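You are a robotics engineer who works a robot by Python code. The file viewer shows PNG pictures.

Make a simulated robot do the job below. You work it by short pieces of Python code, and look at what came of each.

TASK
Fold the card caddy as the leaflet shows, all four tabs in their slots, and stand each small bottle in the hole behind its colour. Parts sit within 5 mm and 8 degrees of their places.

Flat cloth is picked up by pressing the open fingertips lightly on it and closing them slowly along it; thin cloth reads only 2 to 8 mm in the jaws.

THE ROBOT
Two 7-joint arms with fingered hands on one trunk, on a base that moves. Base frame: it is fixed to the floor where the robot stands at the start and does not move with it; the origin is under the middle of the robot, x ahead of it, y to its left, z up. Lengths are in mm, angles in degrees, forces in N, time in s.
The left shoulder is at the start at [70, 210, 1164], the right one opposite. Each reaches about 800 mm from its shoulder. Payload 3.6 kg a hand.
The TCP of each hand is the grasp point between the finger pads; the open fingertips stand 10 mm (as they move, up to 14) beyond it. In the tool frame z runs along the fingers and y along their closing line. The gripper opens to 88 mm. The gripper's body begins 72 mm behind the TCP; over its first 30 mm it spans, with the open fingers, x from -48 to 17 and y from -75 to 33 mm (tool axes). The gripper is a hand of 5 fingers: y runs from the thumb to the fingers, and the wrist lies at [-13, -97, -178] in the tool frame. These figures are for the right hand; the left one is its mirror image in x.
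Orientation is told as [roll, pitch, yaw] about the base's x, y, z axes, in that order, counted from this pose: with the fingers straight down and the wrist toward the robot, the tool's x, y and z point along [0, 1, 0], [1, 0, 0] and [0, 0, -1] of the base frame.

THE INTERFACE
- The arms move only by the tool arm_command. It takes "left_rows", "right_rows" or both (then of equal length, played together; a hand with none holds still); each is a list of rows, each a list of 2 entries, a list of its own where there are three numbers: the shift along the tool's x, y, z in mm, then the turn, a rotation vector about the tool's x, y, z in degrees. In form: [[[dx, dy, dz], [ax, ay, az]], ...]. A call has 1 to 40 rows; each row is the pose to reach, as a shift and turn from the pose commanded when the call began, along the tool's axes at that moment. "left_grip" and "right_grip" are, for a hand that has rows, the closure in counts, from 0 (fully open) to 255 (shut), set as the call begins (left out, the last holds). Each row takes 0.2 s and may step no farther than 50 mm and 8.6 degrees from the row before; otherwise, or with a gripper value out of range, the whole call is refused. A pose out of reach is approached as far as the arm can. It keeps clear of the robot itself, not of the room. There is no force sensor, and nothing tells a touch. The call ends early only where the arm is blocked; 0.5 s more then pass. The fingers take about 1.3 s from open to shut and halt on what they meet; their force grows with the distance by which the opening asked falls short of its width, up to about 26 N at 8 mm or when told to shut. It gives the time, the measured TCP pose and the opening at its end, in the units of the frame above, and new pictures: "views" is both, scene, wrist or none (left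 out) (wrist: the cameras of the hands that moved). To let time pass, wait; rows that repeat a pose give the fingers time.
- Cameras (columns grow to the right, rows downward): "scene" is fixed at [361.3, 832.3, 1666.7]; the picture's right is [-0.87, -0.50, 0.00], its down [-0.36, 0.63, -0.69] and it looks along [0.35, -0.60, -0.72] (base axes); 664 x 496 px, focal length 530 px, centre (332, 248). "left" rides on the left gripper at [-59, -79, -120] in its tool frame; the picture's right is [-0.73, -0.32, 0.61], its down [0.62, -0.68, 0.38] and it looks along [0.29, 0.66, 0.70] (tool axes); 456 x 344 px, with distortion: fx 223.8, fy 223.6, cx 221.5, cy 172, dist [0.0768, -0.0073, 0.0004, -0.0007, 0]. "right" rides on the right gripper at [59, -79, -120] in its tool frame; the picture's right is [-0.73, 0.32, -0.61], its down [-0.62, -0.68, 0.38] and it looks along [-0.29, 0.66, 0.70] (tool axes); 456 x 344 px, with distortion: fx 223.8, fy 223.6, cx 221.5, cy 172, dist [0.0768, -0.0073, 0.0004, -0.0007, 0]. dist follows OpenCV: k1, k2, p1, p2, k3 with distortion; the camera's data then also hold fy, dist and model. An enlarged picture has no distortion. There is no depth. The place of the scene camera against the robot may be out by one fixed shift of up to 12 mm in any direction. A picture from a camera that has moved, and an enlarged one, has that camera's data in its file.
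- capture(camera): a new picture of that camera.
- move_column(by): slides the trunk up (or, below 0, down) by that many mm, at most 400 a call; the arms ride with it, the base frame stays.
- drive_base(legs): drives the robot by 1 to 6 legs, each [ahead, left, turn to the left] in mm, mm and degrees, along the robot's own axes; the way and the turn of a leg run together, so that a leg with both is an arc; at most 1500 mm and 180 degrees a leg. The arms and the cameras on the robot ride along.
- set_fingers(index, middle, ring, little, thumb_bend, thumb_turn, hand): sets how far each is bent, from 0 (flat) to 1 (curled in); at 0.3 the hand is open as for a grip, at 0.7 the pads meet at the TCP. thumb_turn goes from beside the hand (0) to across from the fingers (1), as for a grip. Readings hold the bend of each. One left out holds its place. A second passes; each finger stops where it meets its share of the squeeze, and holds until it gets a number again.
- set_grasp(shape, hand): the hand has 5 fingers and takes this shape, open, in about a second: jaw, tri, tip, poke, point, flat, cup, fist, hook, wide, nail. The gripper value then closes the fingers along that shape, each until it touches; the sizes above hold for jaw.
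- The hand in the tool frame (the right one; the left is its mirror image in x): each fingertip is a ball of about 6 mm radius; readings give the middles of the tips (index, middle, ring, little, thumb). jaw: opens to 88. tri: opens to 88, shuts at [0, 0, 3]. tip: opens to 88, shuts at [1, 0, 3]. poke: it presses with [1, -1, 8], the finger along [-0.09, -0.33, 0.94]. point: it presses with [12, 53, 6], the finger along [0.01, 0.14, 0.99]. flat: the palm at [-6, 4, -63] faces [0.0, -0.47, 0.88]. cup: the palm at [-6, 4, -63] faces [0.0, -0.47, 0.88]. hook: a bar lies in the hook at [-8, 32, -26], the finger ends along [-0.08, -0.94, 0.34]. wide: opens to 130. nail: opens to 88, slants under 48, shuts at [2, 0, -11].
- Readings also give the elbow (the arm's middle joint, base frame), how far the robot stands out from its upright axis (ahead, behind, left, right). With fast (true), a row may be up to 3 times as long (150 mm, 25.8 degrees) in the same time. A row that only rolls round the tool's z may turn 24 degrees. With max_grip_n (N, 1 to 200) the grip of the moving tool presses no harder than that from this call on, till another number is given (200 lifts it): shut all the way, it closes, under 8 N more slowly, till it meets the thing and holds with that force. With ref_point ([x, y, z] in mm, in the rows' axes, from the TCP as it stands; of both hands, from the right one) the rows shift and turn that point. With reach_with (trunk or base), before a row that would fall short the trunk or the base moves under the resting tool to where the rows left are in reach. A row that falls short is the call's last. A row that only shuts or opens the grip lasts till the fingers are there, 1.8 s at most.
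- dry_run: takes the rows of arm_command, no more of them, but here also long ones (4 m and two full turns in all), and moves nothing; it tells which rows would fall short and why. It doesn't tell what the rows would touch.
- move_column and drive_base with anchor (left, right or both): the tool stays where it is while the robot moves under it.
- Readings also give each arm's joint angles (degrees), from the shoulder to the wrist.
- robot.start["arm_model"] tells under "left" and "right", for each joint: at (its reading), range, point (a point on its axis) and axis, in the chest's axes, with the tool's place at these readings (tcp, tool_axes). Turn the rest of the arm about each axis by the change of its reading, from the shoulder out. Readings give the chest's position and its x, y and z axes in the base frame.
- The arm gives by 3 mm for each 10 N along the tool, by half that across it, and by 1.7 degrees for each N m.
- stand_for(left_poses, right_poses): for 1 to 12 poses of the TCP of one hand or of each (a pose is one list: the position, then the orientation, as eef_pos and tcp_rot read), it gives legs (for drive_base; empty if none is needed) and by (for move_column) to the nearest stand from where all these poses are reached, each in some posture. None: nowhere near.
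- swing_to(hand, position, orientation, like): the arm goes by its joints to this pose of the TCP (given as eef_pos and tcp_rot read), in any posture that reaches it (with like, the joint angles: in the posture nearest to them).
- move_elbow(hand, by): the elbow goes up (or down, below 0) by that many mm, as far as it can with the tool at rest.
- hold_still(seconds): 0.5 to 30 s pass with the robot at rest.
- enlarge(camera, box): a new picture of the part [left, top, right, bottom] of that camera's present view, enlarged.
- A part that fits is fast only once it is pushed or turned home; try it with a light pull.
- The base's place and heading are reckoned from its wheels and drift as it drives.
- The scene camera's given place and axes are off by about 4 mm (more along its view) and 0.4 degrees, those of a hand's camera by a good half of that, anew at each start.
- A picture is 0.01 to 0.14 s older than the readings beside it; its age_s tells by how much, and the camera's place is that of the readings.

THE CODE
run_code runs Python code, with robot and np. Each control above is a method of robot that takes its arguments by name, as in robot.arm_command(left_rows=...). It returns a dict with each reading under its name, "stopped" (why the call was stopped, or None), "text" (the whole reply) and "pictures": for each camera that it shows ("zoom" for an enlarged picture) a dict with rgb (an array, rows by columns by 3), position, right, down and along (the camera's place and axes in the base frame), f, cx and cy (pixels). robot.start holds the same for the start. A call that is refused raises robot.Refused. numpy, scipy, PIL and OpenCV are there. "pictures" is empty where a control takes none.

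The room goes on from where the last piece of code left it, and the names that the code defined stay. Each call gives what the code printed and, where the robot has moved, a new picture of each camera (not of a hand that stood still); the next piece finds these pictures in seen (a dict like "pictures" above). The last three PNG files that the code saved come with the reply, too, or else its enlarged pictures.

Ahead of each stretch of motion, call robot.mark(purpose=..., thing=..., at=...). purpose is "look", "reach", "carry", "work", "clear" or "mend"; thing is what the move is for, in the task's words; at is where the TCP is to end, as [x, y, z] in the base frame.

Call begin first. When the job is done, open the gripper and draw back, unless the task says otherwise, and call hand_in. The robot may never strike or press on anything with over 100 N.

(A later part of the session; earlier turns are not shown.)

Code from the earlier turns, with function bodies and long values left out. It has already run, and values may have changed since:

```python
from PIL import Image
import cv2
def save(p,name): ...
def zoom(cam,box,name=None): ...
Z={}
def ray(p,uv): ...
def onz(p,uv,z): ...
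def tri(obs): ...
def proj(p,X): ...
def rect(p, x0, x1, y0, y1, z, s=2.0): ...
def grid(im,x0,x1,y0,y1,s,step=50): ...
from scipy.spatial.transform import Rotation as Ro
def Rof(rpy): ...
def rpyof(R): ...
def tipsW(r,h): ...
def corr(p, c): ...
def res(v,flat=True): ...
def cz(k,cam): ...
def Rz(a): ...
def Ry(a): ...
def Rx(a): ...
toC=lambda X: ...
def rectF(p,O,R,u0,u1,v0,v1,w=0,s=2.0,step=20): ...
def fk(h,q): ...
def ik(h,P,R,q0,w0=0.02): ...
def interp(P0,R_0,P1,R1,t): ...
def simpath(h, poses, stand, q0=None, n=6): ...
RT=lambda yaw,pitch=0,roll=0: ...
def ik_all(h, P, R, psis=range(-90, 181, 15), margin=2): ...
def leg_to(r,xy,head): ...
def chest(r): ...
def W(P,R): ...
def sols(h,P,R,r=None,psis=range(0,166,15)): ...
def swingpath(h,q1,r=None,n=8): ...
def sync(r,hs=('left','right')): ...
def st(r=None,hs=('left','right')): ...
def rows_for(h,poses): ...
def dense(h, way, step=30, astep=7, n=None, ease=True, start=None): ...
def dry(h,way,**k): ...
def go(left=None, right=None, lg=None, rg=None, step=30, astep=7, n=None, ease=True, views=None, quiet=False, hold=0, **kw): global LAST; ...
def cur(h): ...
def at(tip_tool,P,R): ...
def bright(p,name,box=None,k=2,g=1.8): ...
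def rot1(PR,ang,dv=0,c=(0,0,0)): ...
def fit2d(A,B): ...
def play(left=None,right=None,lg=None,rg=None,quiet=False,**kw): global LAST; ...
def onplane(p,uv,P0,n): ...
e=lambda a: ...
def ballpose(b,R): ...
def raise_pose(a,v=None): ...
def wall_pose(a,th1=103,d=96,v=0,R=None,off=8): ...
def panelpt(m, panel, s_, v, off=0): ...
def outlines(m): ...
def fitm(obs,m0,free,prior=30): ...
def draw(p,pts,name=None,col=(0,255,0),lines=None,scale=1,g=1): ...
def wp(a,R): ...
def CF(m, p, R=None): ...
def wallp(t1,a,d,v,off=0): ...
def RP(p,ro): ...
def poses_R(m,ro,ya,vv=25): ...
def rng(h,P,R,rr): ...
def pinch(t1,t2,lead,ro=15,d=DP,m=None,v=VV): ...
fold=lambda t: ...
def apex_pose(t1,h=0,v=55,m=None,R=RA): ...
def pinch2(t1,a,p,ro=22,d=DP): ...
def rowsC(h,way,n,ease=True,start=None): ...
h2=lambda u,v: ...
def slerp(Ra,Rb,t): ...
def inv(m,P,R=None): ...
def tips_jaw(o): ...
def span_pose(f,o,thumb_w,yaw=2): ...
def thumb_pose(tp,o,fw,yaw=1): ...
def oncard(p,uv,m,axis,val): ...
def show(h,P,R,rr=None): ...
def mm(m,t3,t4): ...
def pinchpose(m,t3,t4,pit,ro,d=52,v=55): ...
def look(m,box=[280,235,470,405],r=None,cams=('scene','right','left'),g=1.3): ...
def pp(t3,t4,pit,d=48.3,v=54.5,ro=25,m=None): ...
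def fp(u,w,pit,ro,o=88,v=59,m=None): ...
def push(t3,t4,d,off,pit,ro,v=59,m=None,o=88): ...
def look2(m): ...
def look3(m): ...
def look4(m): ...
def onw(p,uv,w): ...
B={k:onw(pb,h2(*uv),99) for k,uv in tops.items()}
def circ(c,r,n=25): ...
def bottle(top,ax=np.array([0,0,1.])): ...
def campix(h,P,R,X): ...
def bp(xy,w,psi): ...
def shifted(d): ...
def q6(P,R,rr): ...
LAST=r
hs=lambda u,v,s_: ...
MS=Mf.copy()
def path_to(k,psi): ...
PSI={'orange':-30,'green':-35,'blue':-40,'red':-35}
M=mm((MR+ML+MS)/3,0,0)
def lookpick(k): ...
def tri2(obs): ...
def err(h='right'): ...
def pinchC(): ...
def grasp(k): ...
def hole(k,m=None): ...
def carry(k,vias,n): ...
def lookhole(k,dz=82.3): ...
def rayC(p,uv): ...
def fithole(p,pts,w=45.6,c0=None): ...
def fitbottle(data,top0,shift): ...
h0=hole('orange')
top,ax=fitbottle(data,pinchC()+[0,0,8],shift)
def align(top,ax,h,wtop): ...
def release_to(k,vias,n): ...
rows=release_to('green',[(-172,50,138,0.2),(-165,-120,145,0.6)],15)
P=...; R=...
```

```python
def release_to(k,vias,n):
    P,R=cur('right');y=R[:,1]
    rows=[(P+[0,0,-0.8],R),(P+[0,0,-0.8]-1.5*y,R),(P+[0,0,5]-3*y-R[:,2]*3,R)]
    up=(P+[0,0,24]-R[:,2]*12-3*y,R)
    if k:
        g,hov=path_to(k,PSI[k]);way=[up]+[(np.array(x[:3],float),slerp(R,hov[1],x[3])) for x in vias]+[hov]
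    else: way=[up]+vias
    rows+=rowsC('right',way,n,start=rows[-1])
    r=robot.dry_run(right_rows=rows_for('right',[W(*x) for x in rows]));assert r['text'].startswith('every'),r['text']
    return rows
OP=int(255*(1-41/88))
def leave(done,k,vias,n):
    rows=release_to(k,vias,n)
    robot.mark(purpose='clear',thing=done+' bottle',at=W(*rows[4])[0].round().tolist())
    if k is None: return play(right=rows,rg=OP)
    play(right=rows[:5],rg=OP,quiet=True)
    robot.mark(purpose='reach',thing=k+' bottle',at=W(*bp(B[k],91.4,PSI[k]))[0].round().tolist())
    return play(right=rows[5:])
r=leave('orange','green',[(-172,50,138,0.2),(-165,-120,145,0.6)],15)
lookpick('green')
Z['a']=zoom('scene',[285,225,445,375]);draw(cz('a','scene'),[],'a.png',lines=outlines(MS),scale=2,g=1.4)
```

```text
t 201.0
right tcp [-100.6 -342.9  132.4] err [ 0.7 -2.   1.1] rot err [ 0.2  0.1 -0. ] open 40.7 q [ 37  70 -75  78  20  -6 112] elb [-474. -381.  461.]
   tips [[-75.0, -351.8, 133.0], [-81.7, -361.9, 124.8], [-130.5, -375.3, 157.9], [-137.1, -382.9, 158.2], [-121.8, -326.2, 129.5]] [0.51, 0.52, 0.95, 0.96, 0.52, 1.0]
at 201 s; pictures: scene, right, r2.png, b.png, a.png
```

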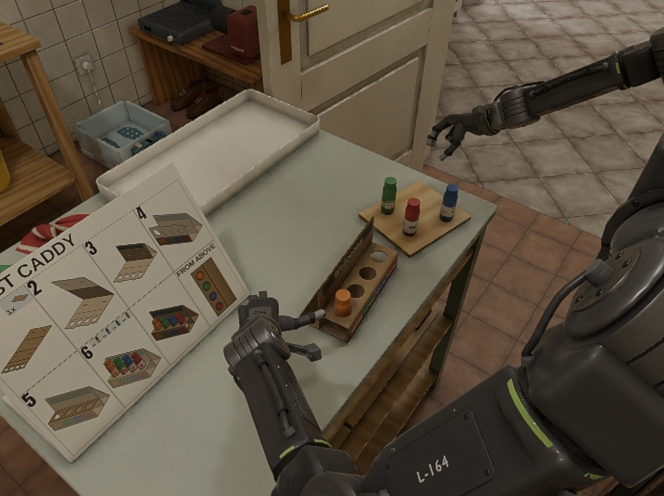

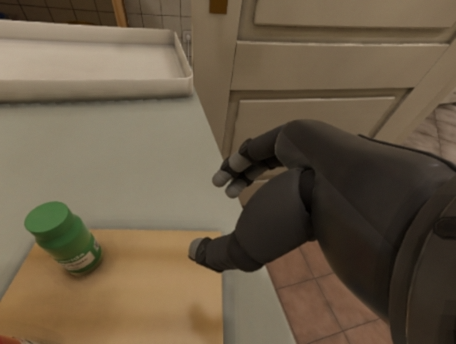

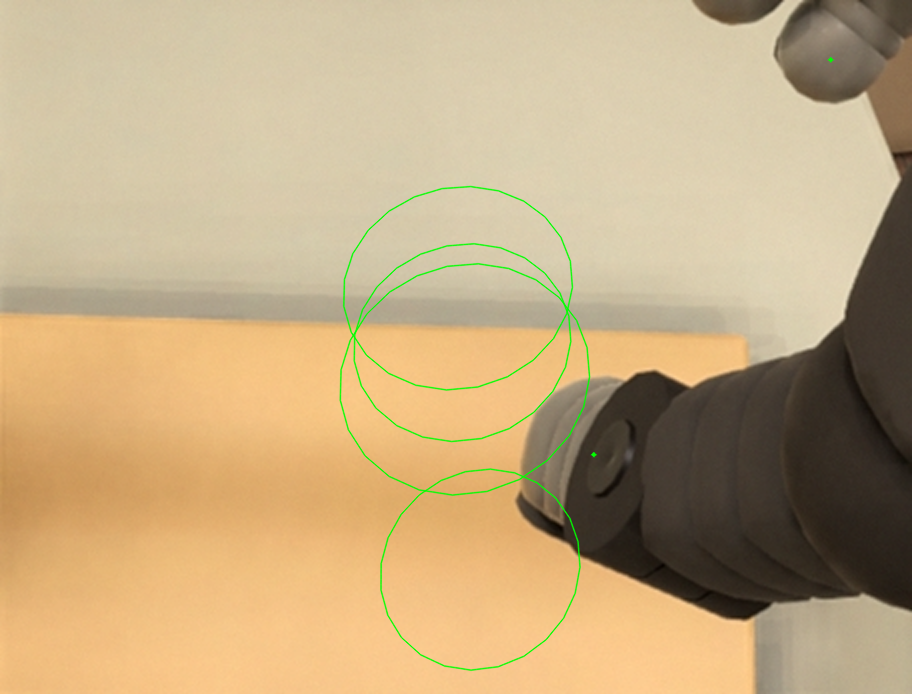

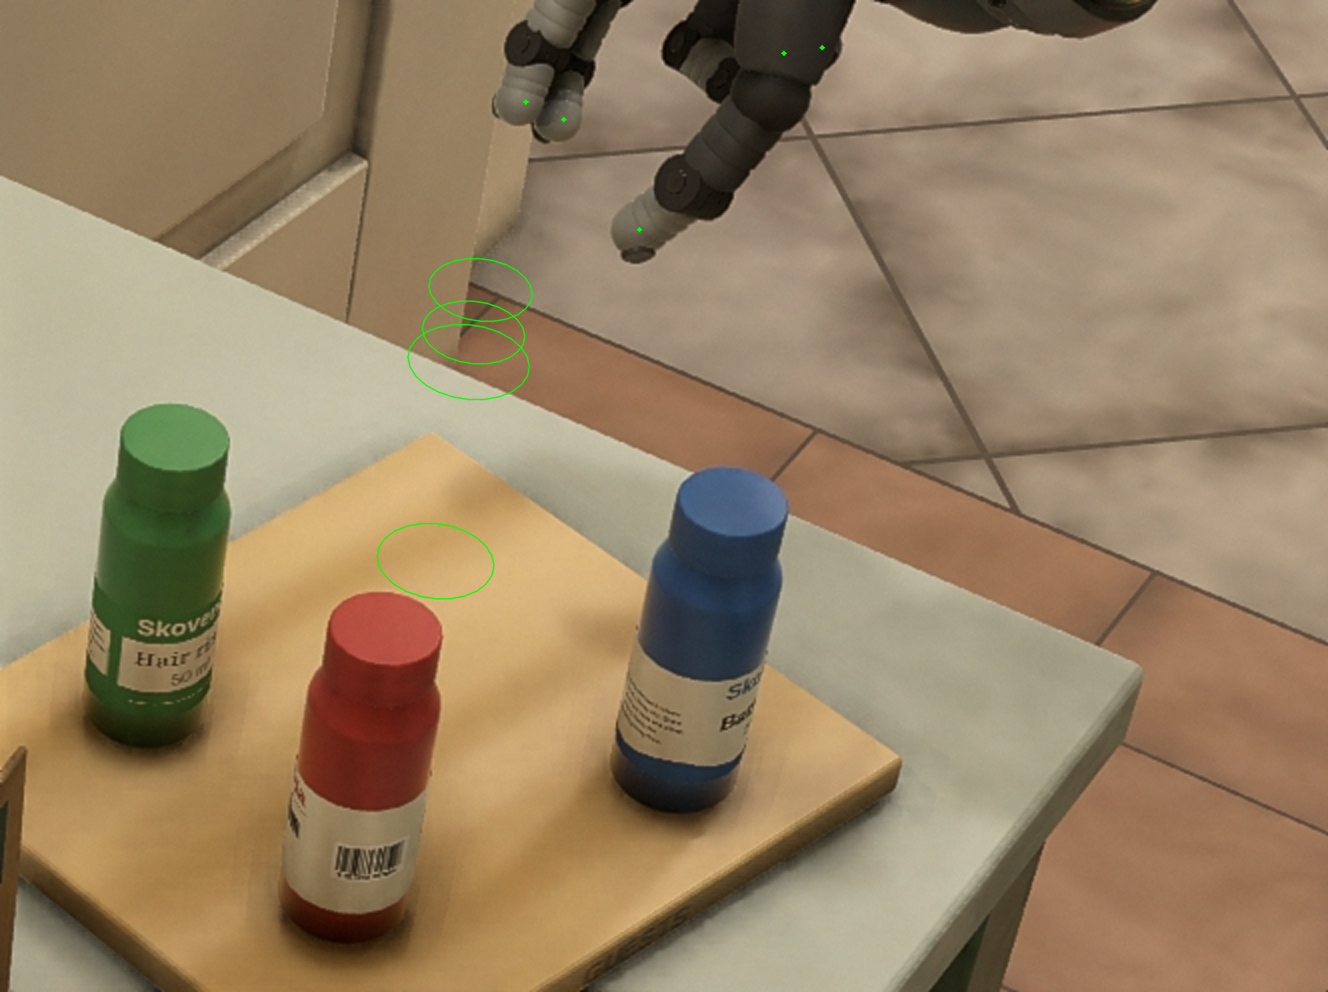

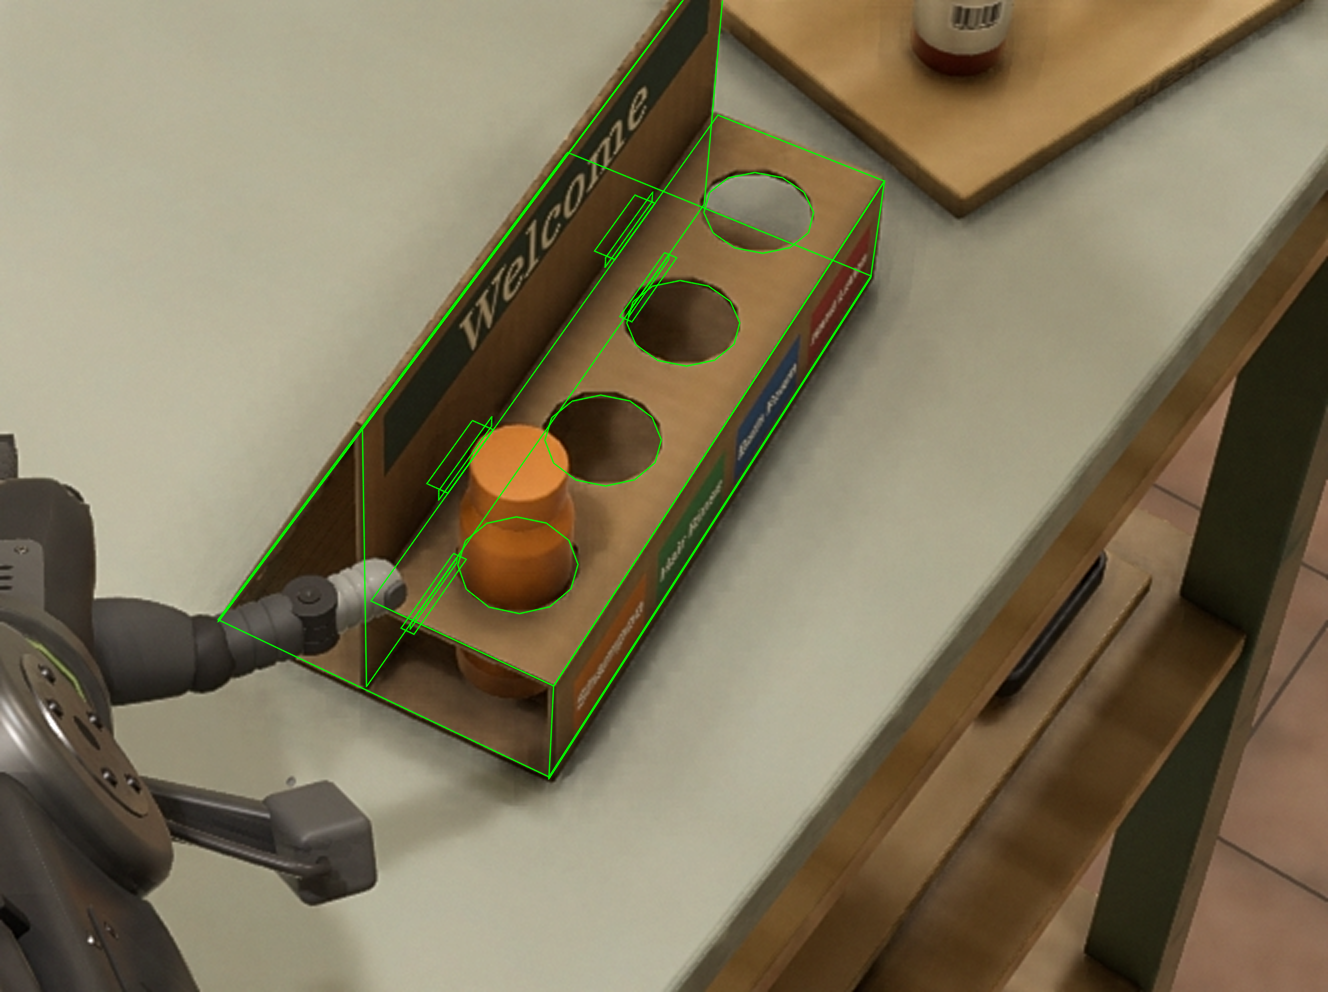

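```python
pb=cz('b','scene')
S={k:onw(pb,h2(*uv),99)+[-0.7,-3.1,0] for k,uv in {'green':(174,437),'red':(385,629),'blue':(732,501)}.items()}
print(S,B)
B['green']=S['green']
Z['r2']=zoom('right',[5,185,135,295]);pr=cz('r2','right')
draw(pr,[],'r2.png',scale=2,g=1.5,lines=bottle(B['green']))
Image.fromarray(cv2.resize(robot.capture(camera='scene')['pictures']['scene']['rgb'],None,fx=2,fy=2,interpolation=cv2.INTER_CUBIC)).save('s.png')
for psi in (-25,-35,-45,-55): print(psi,[(p_,np.round(q).astype(int).tolist()) for p_,q,E in sols('right',*bp(B['green'],91,psi),LAST,psis=(30,60,75,90)) if q[5]<10])
```

```text
{'green': array([ -56.08, -225.07,   99.  ]), 'red': array([-133.53, -194.78,   99.  ]), 'blue': array([-176.78, -285.83,   99.  ])} {'red': array([-133.19, -195.31,   99.  ]), 'orange': array([-116.29, -244.64,   99.  ]), 'green': array([ -85.86, -318.89,   99.  ]), 'blue': array([-176.94, -285.85,   99.  ])}
-25 [(30, [11, 24, 1, 70, 48, -40, 15]), (60, [16, 40, -26, 70, 55, -26, 35]), (75, [22, 47, -43, 70, 54, -19, 49]), (90, [33, 52, -64, 70, 45, -12, 70])]
-35 [(30, [9, 23, -1, 76, 31, -37, 36]), (60, [14, 40, -27, 76, 29, -27, 67]), (75, [21, 47, -45, 76, 23, -23, 87]), (90, [32, 52, -65, 76, 12, -20, 111])]
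-45 [(30, [7, 22, -3, 79, 14, -38, 60]), (60, [13, 40, -30, 79, 10, -34, 92]), (75, [21, 47, -48, 79, 6, -32, 110]), (90, [34, 52, -69, 79, 2, -32, 129])]
-55 [(30, [7, 21, -7, 81, -2, -42, 81]), (60, [15, 39, -34, 81, -1, -43, 110]), (75, [24, 46, -52, 81, -1, -43, 125]), (90, [36, 51, -73, 81, 0, -43, 140])]
at 201 s; pictures: r2.png, s.png
```

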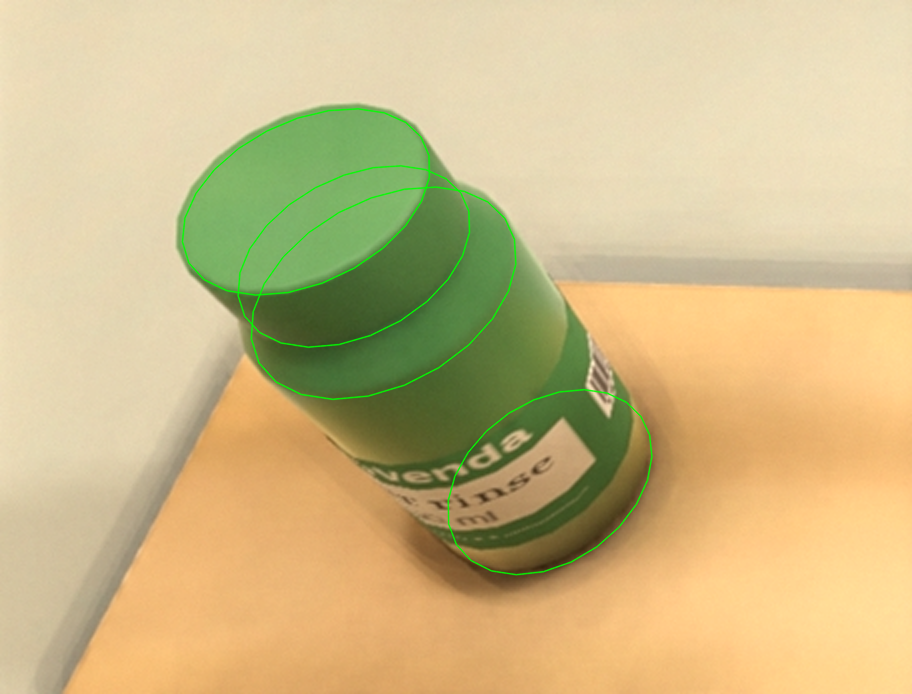

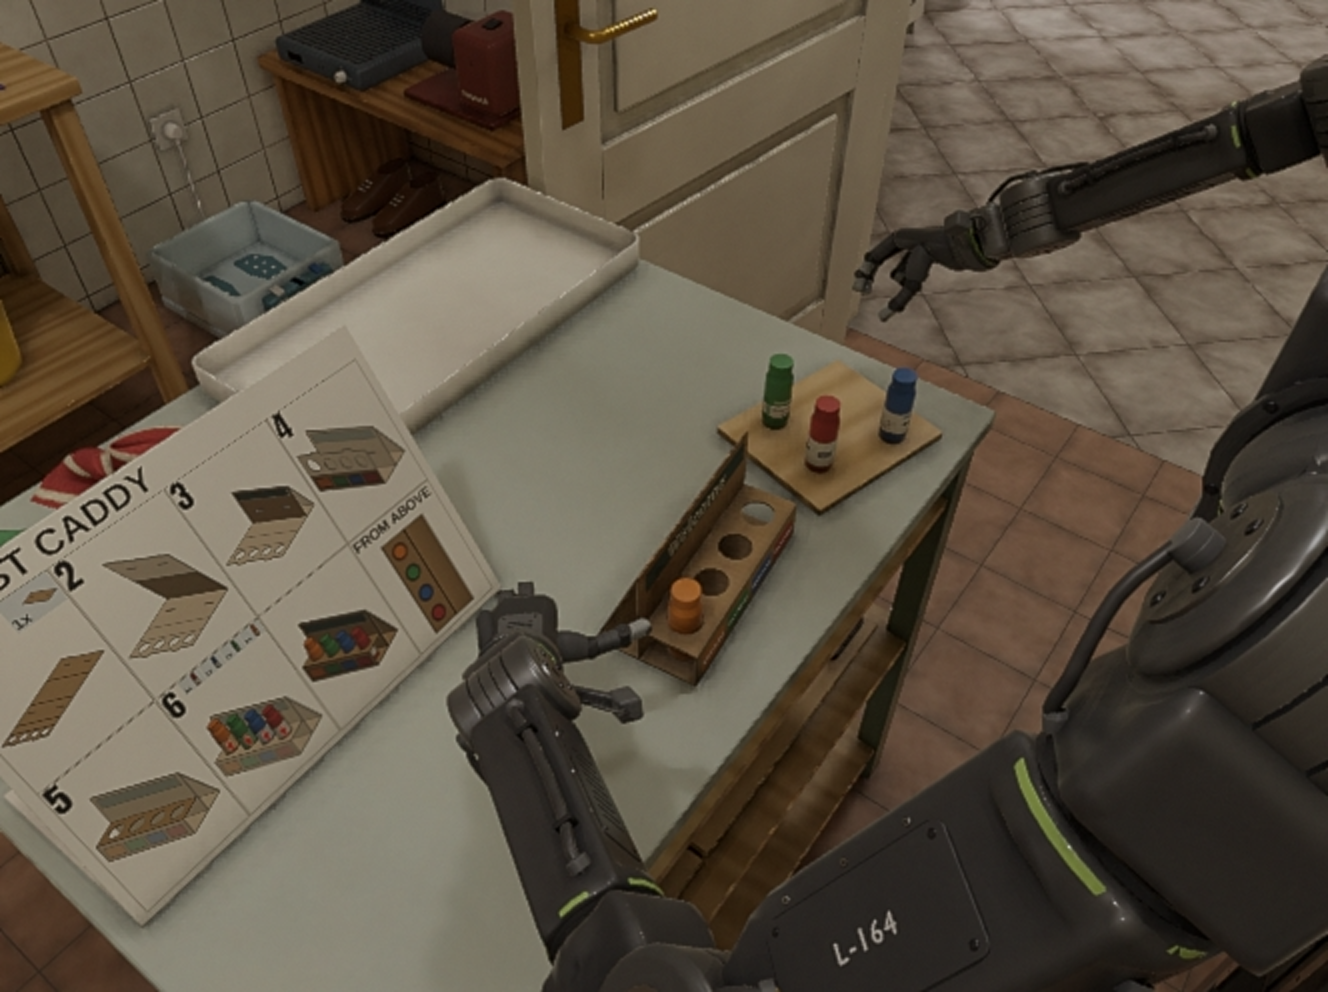

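```python
PSI['green']=-42
g,hov=path_to('green',PSI['green']);hov=(g[0]-g[1][:,2]*32,g[1])
rows=rowsC('right',[hov],6)
r=robot.dry_run(right_rows=rows_for('right',[W(*x) for x in rows+[g]]));assert r['text'].startswith('every'),r['text']
robot.mark(purpose='reach',thing='green bottle',at=W(*g)[0].round().tolist())
r=play(right=rows)
lookpick('green')
```

```text
t 203.7
right tcp [ -70.1 -239.7  122.2] err [-0.9  0.   1.7] rot err [-0.   0.3 -0.2] open 40.7 q [ 32  58 -65  87   8 -31 122] elb [-449. -354.  410.]
   tips [[-45.8, -251.7, 122.7], [-53.8, -260.9, 114.6], [-103.8, -268.0, 147.9], [-111.3, -274.6, 148.2], [-89.1, -220.4, 119.3]] [0.51, 0.52, 0.95, 0.96, 0.52, 1.0]
at 204 s; pictures: scene, right, r2.png, b.png
```

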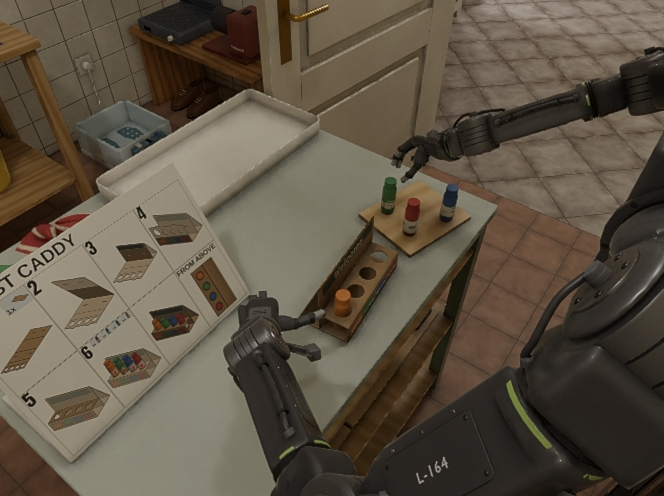

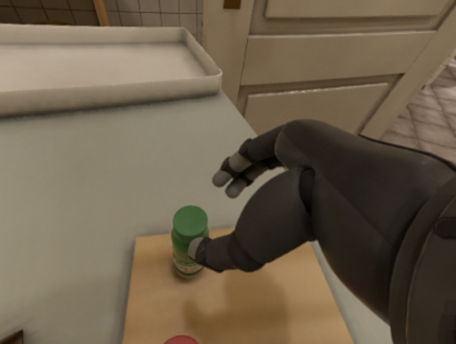

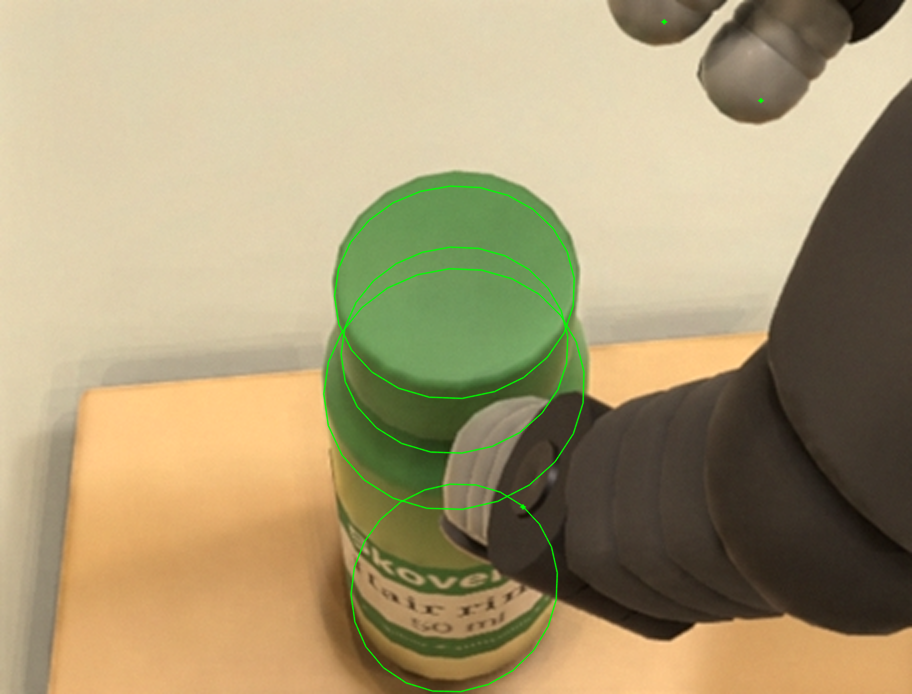

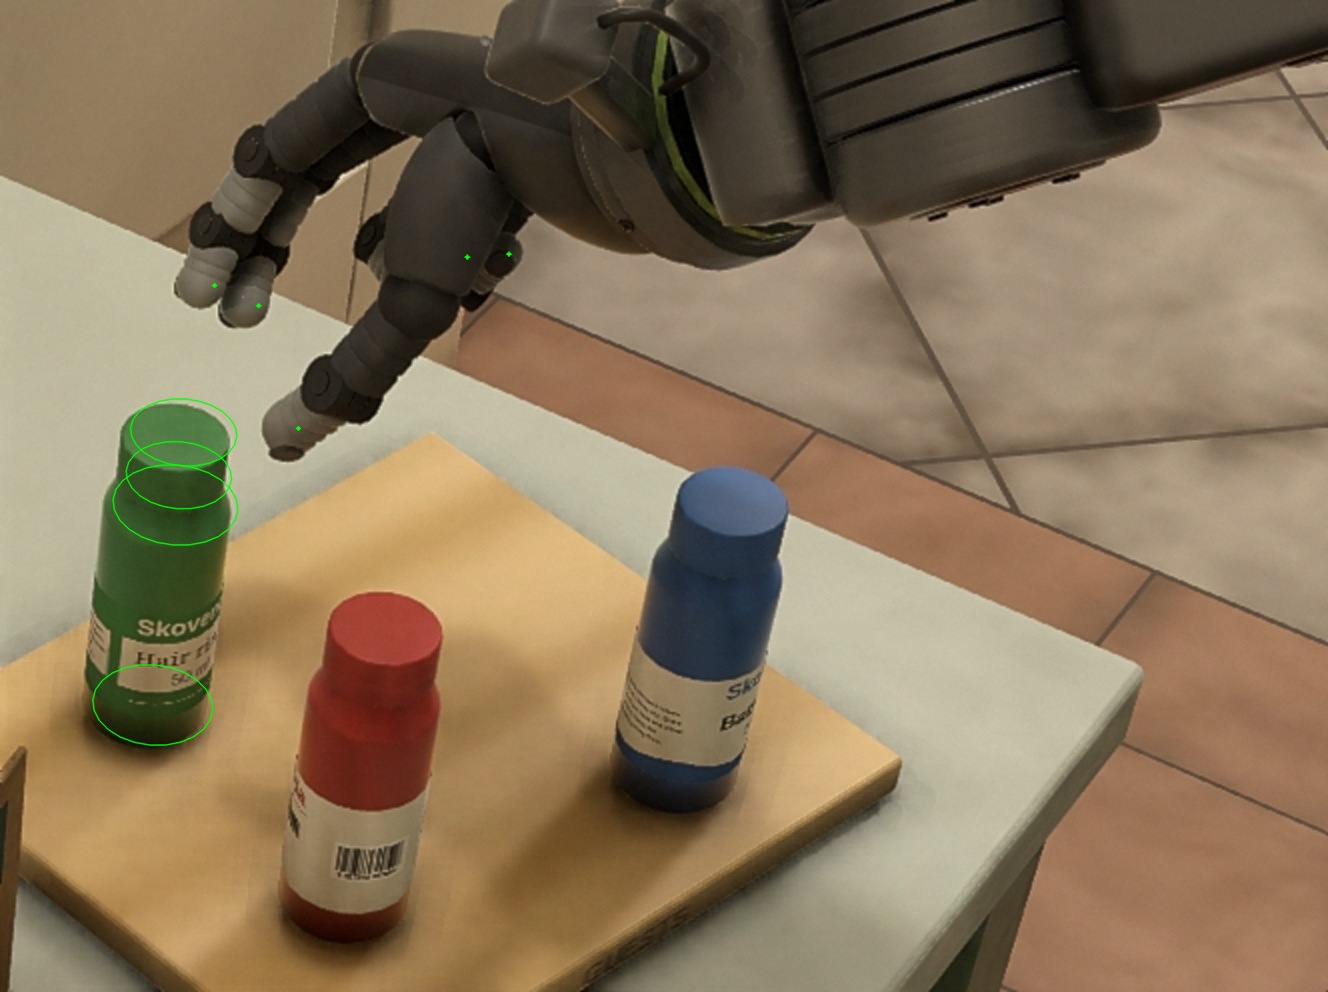

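```python
def grasp(k,dy=0.5):
    g=bp(B[k],91.4,PSI[k]);tgt=np.array([B[k][0],B[k][1],91.4])+dy*g[1][:,1]
    g=(g[0]+dy*g[1][:,1]-err()*[0.5,0.5,1],g[1])
    r=go(right=[g],n=3,quiet=True)
    d=tgt-pinchC();print('off',np.round(d,1))
    if np.abs(d).max()>4: return False
    if np.abs(d).max()>1: r=play(right=[(g[0]+d,g[1])]*5,rg=255,max_grip_n=16)
    else: r=play(right=[g],rg=255,max_grip_n=16)
    print(r['right_fingertips'],np.round(pinchC(),1));return True
ok=grasp('green')
lookpick('green')
```

```text
off [-0.2  0.3  0.7]
t 206.2
right tcp [ -57.  -227.3   93.3] err [-0.5 -0.5  1. ] rot err [-0.   0.3 -0.2] open 18.7 q [ 31  52 -64  79   5 -29 122] elb [-441. -333.  390.]
   tips [[-41.2, -230.6, 94.4], [-48.3, -240.9, 86.5], [-92.0, -256.1, 123.0], [-98.8, -263.5, 122.2], [-70.8, -215.5, 90.4]] [0.62, 0.62, 0.97, 0.98, 0.6, 1.0]
[[7.4, 13.9, 3.6], [-7.3, 15.6, 3.2], [-20.8, -6.7, -49.6], [-29.6, -6.7, -54.6], [-2.1, -18.1, 2.1]] [ -55.8 -225.9   90.6]
at 206 s; pictures: scene, right, r2.png, b.png
```

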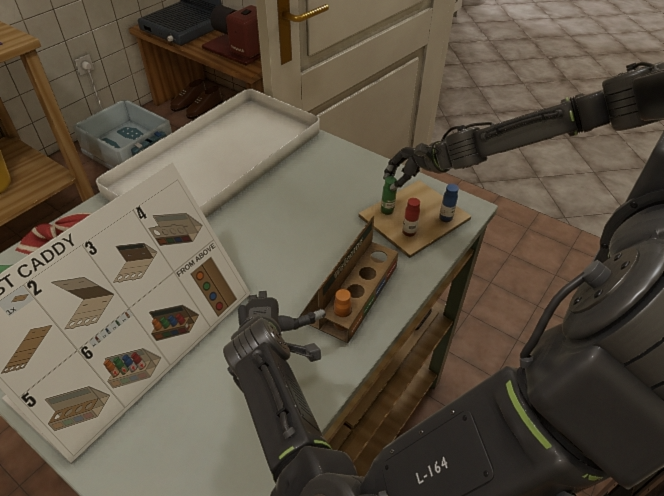

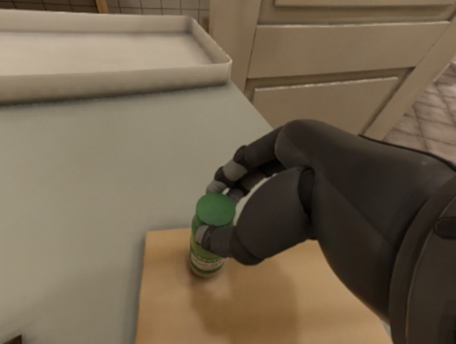

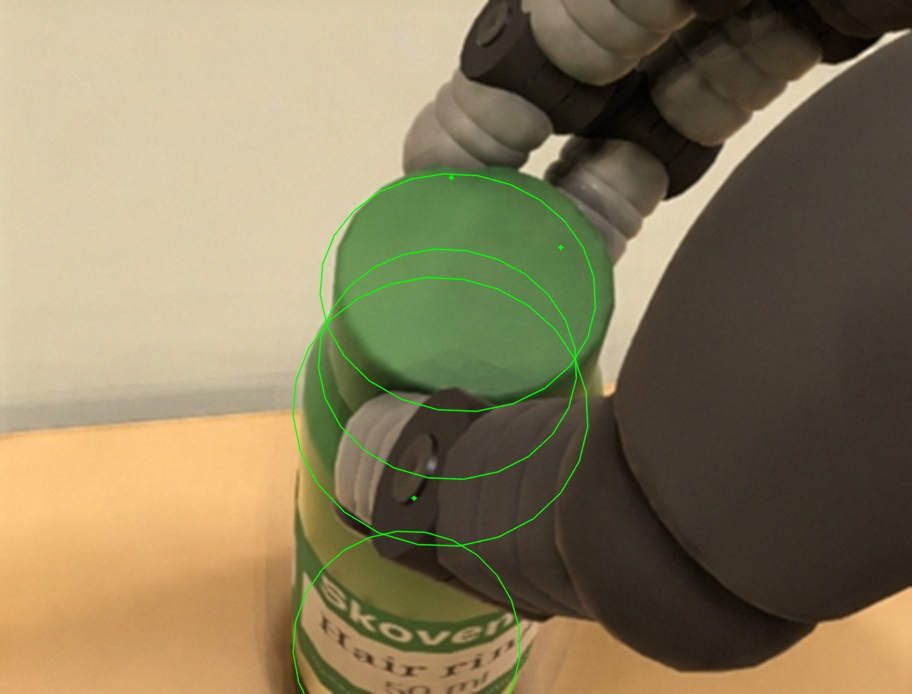

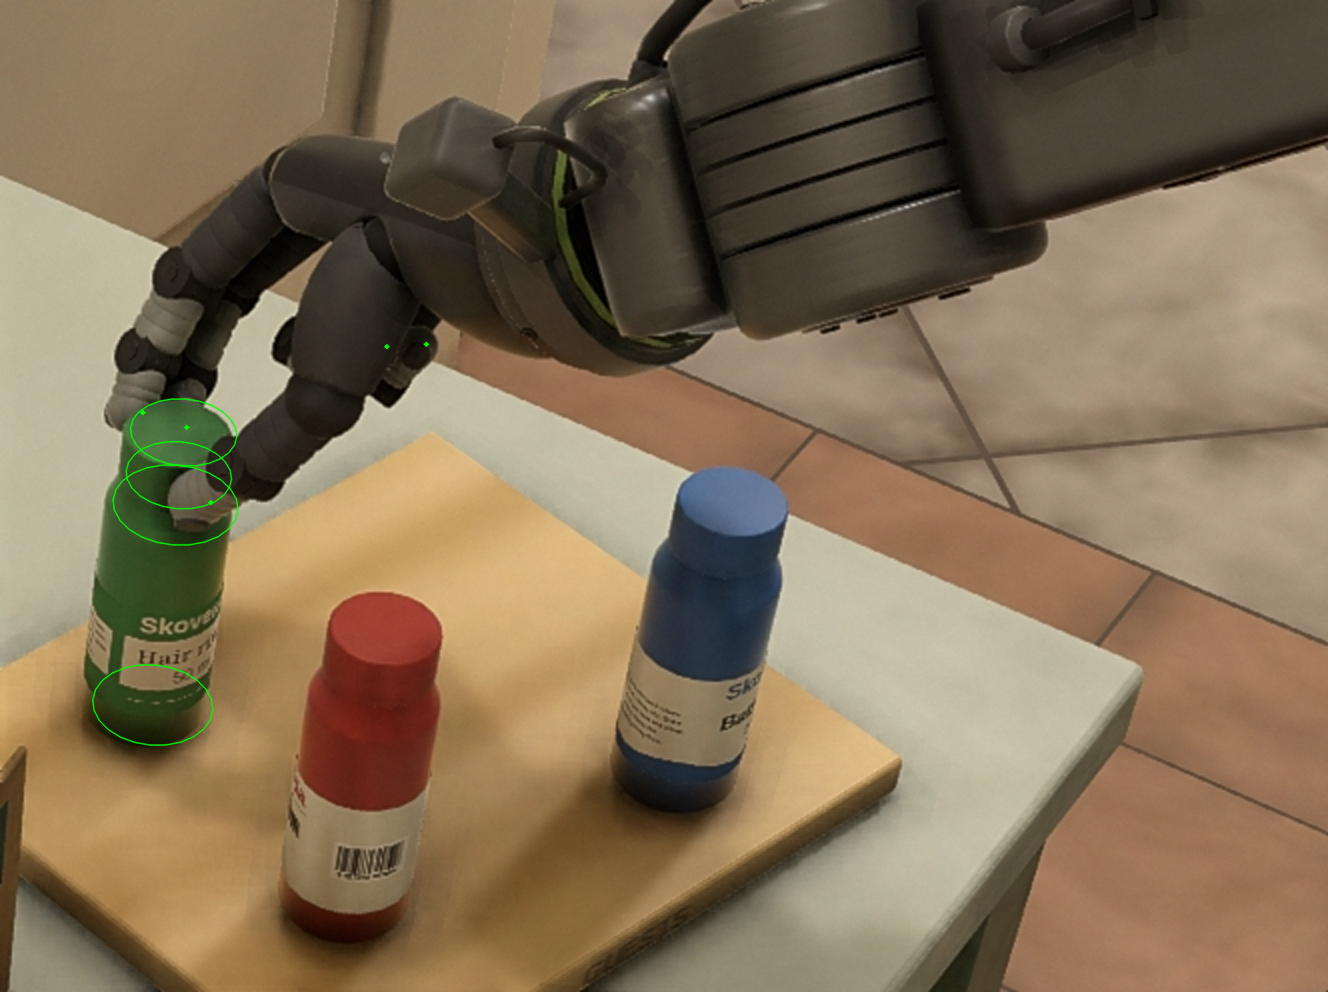

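```python
r=carry('green',[(-56,-225,122,0),(-68,-192,143,0.2),(-100,-146,146,0.4),(-137,-112,146,0.6),(-149,-40,143,0.85)],14)
lookhole('green')
```

```text
t 209.7
right tcp [-148.7   44.7  140.5] err [1.2 2.5 0.8] rot err [ 0.1  0.  -0. ] open 17.6 q [ 27  32 -71 108 -12 -73 127] elb [-422. -243.  316.]
   tips [[-132.8, 42.3, 141.6], [-139.3, 31.6, 133.7], [-182.0, 9.3, 173.9], [-189.1, 2.1, 171.7], [-161.9, 57.2, 139.6]] [0.62, 0.63, 1.0, 1.0, 0.6, 1.0]
pinch [-147.6   46.1  137.9] hole [-148.8   43.6   -1. ]
at 210 s; pictures: scene, right, left.png, right.png, scene.png
```

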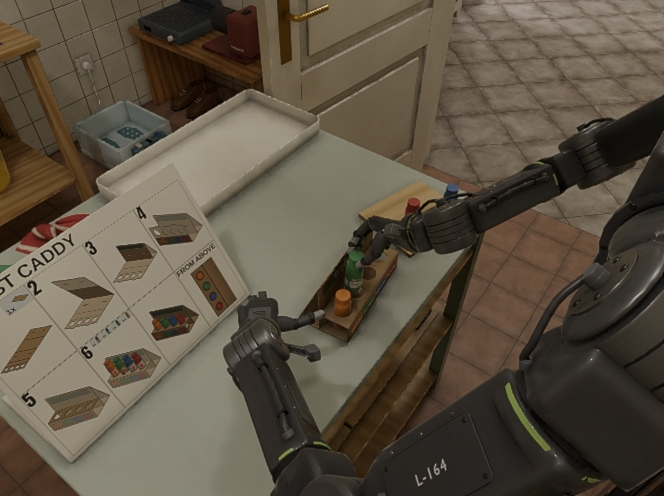

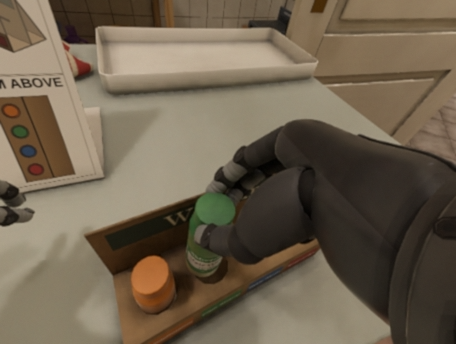

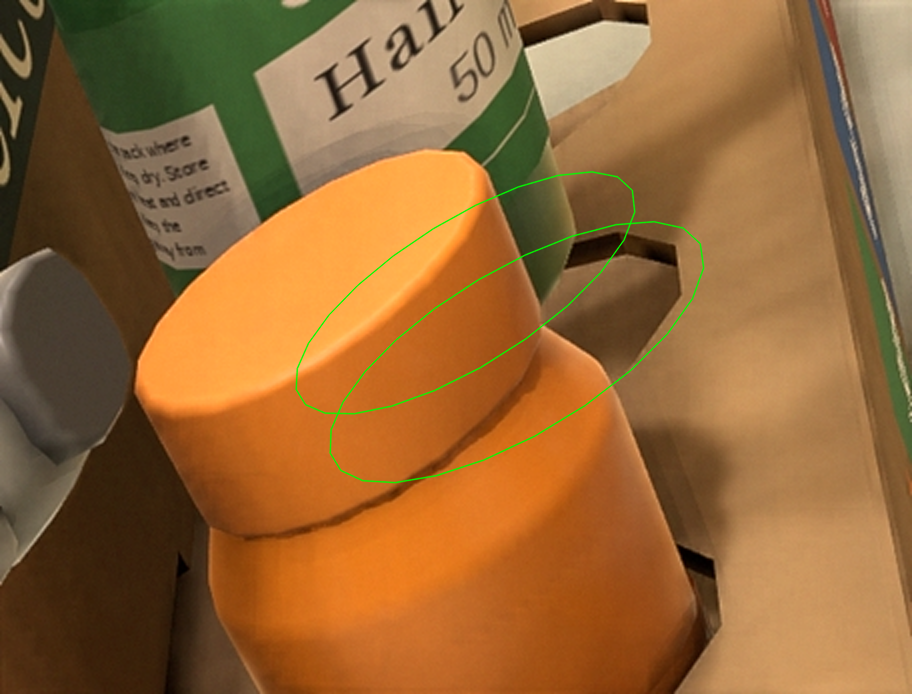

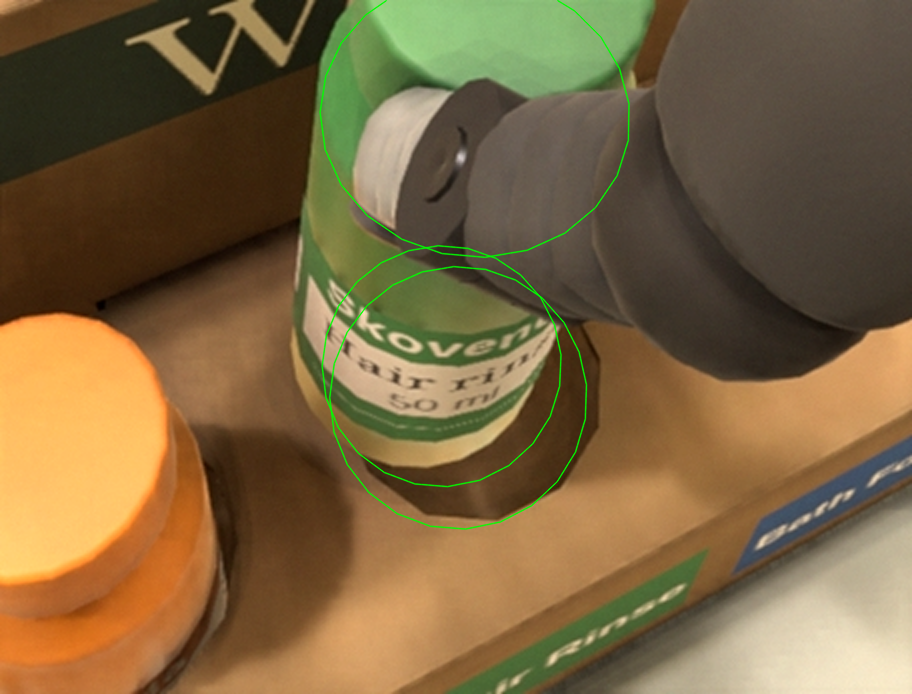

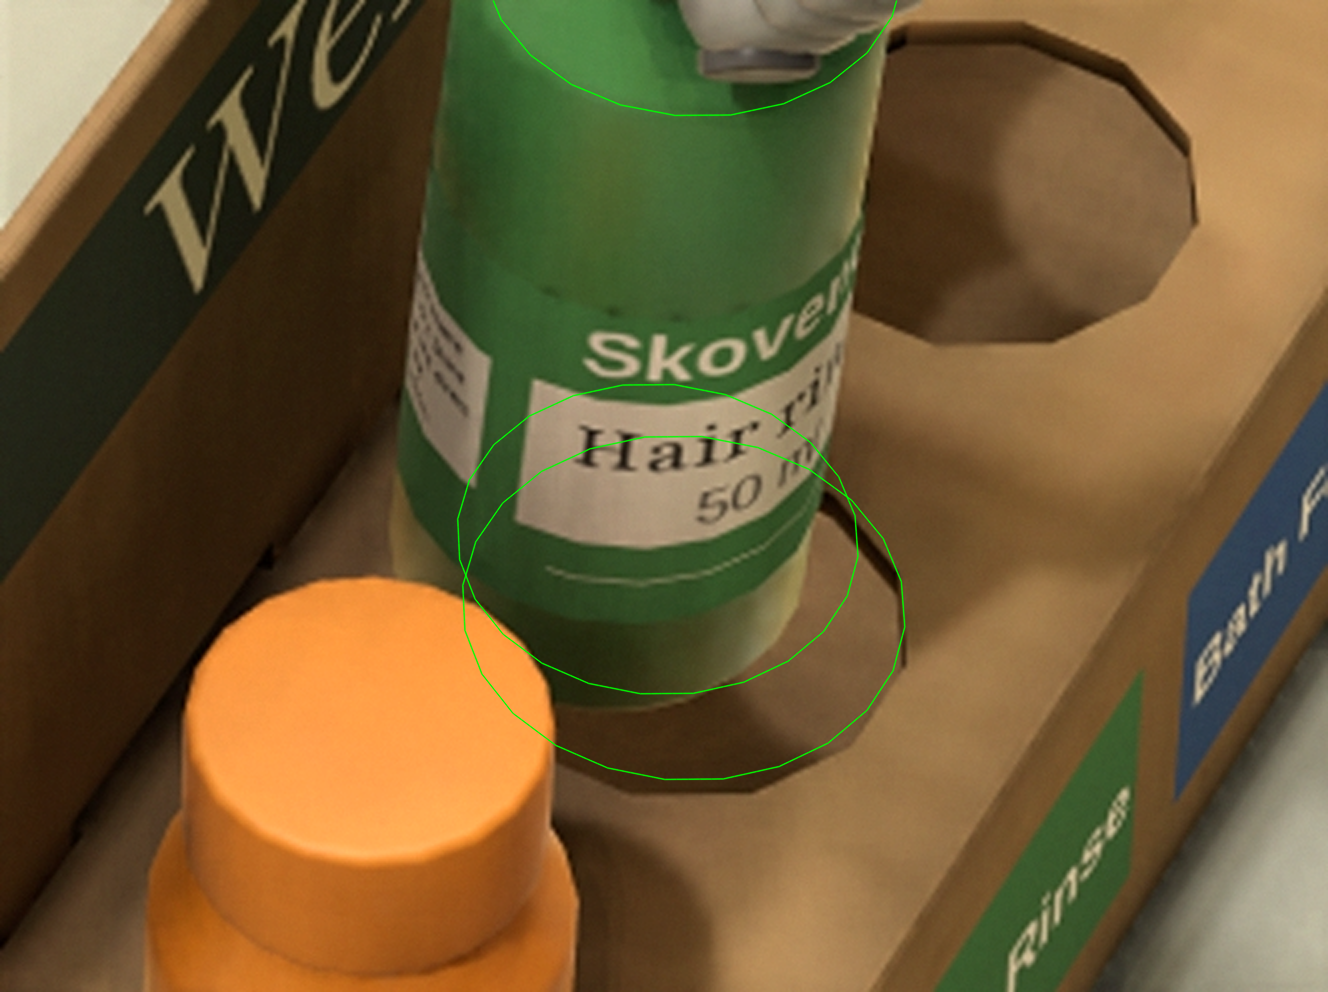

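```python
def solve(k,HP,data):
    h0=hole(k);shift={}
    for cam,pts in HP.items():
        c,e_=fithole(cz(cam+'h',cam),pts,c0=h0);shift[cam]=np.r_[h0[:2]-c[:2],0];print(cam,np.round(c-h0,1),round(e_,2))
    top,ax=fitbottle(data,pinchC()+[0,0,8],shift);print('hole',np.round(h0,1),'err',np.round(err(),1));return top,ax,h0
HP={'left':[(615,233),(675,243),(680,294),(640,360),(572,250)],'right':[(598,365),(598,425),(558,487),(495,519),(420,516),(366,467),(582,322)],'scene':[(835,492),(898,580),(906,665),(850,745),(756,792),(632,793),(560,765)]}
data={'left':{'side':[(58,15),(100,130),(172,290),(520,40),(548,140),(572,222)],'bot':[(573,245),(562,275),(545,300)]},
'right':{'side':[(325,50),(305,200),(293,320),(555,345),(535,395)],'bot':[(298,385),(335,435),(400,465),(470,458),(520,415)],'top':[(370,5),(385,35),(430,68),(580,85),(630,58),(653,15)]},
'scene':{'side':[(450,20),(428,200),(400,420),(390,530),(884,70),(862,220),(830,450),(806,570)],'bot':[(560,706),(620,710),(690,698),(750,665),(792,615)]}}
top,ax,h0=solve('green',HP,data)
```

```text
left [1.3 1.5 1. ] 0.78
right [ 0.1 -2.   1. ] 0.46
scene [-1.2  1.2  1. ] 0.52
top [-147.7   46.5  147.3] bottom [-145.3   51.1   57.5] tilt [-1.5 -2.9] res 0.88
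hole [-148.8   43.6   -1. ] err [1.2 2.5 0.8]
at 210 s; pictures: none, as the robot has not moved
```

```python
def enter(top,ax,h0):
    rows=[align(top,ax,h0,90+w_) for w_ in (52,48,44,39.5)]
    P,R=cur('right');ang=np.degrees(Ro.from_matrix(rows[0][1]@R.T).magnitude())
    if ang>4: rows=[interp(P,R,*rows[0],0.5)]+rows
    return play(right=rows)
r=enter(top,ax,h0)
lookhole('green')
```

```text
t 211.0
right tcp [-151.6   39.1  122.4] err [-0.4  0.2  0.3] rot err [-0.1  0.  -0.1] open 17.6 q [ 28  31 -72 105 -12 -74 126] elb [-419. -240.  319.]
   tips [[-135.7, 36.8, 123.3], [-142.3, 25.7, 116.1], [-184.0, 5.6, 158.5], [-191.1, -1.7, 156.9], [-164.8, 51.6, 121.2]] [0.62, 0.63, 1.0, 1.0, 0.6, 1.0]
pinch [-150.6   40.4  119.6] hole [-148.8   43.6   -1. ]
at 211 s; pictures: scene, right, left.png, right.png, scene.png
```

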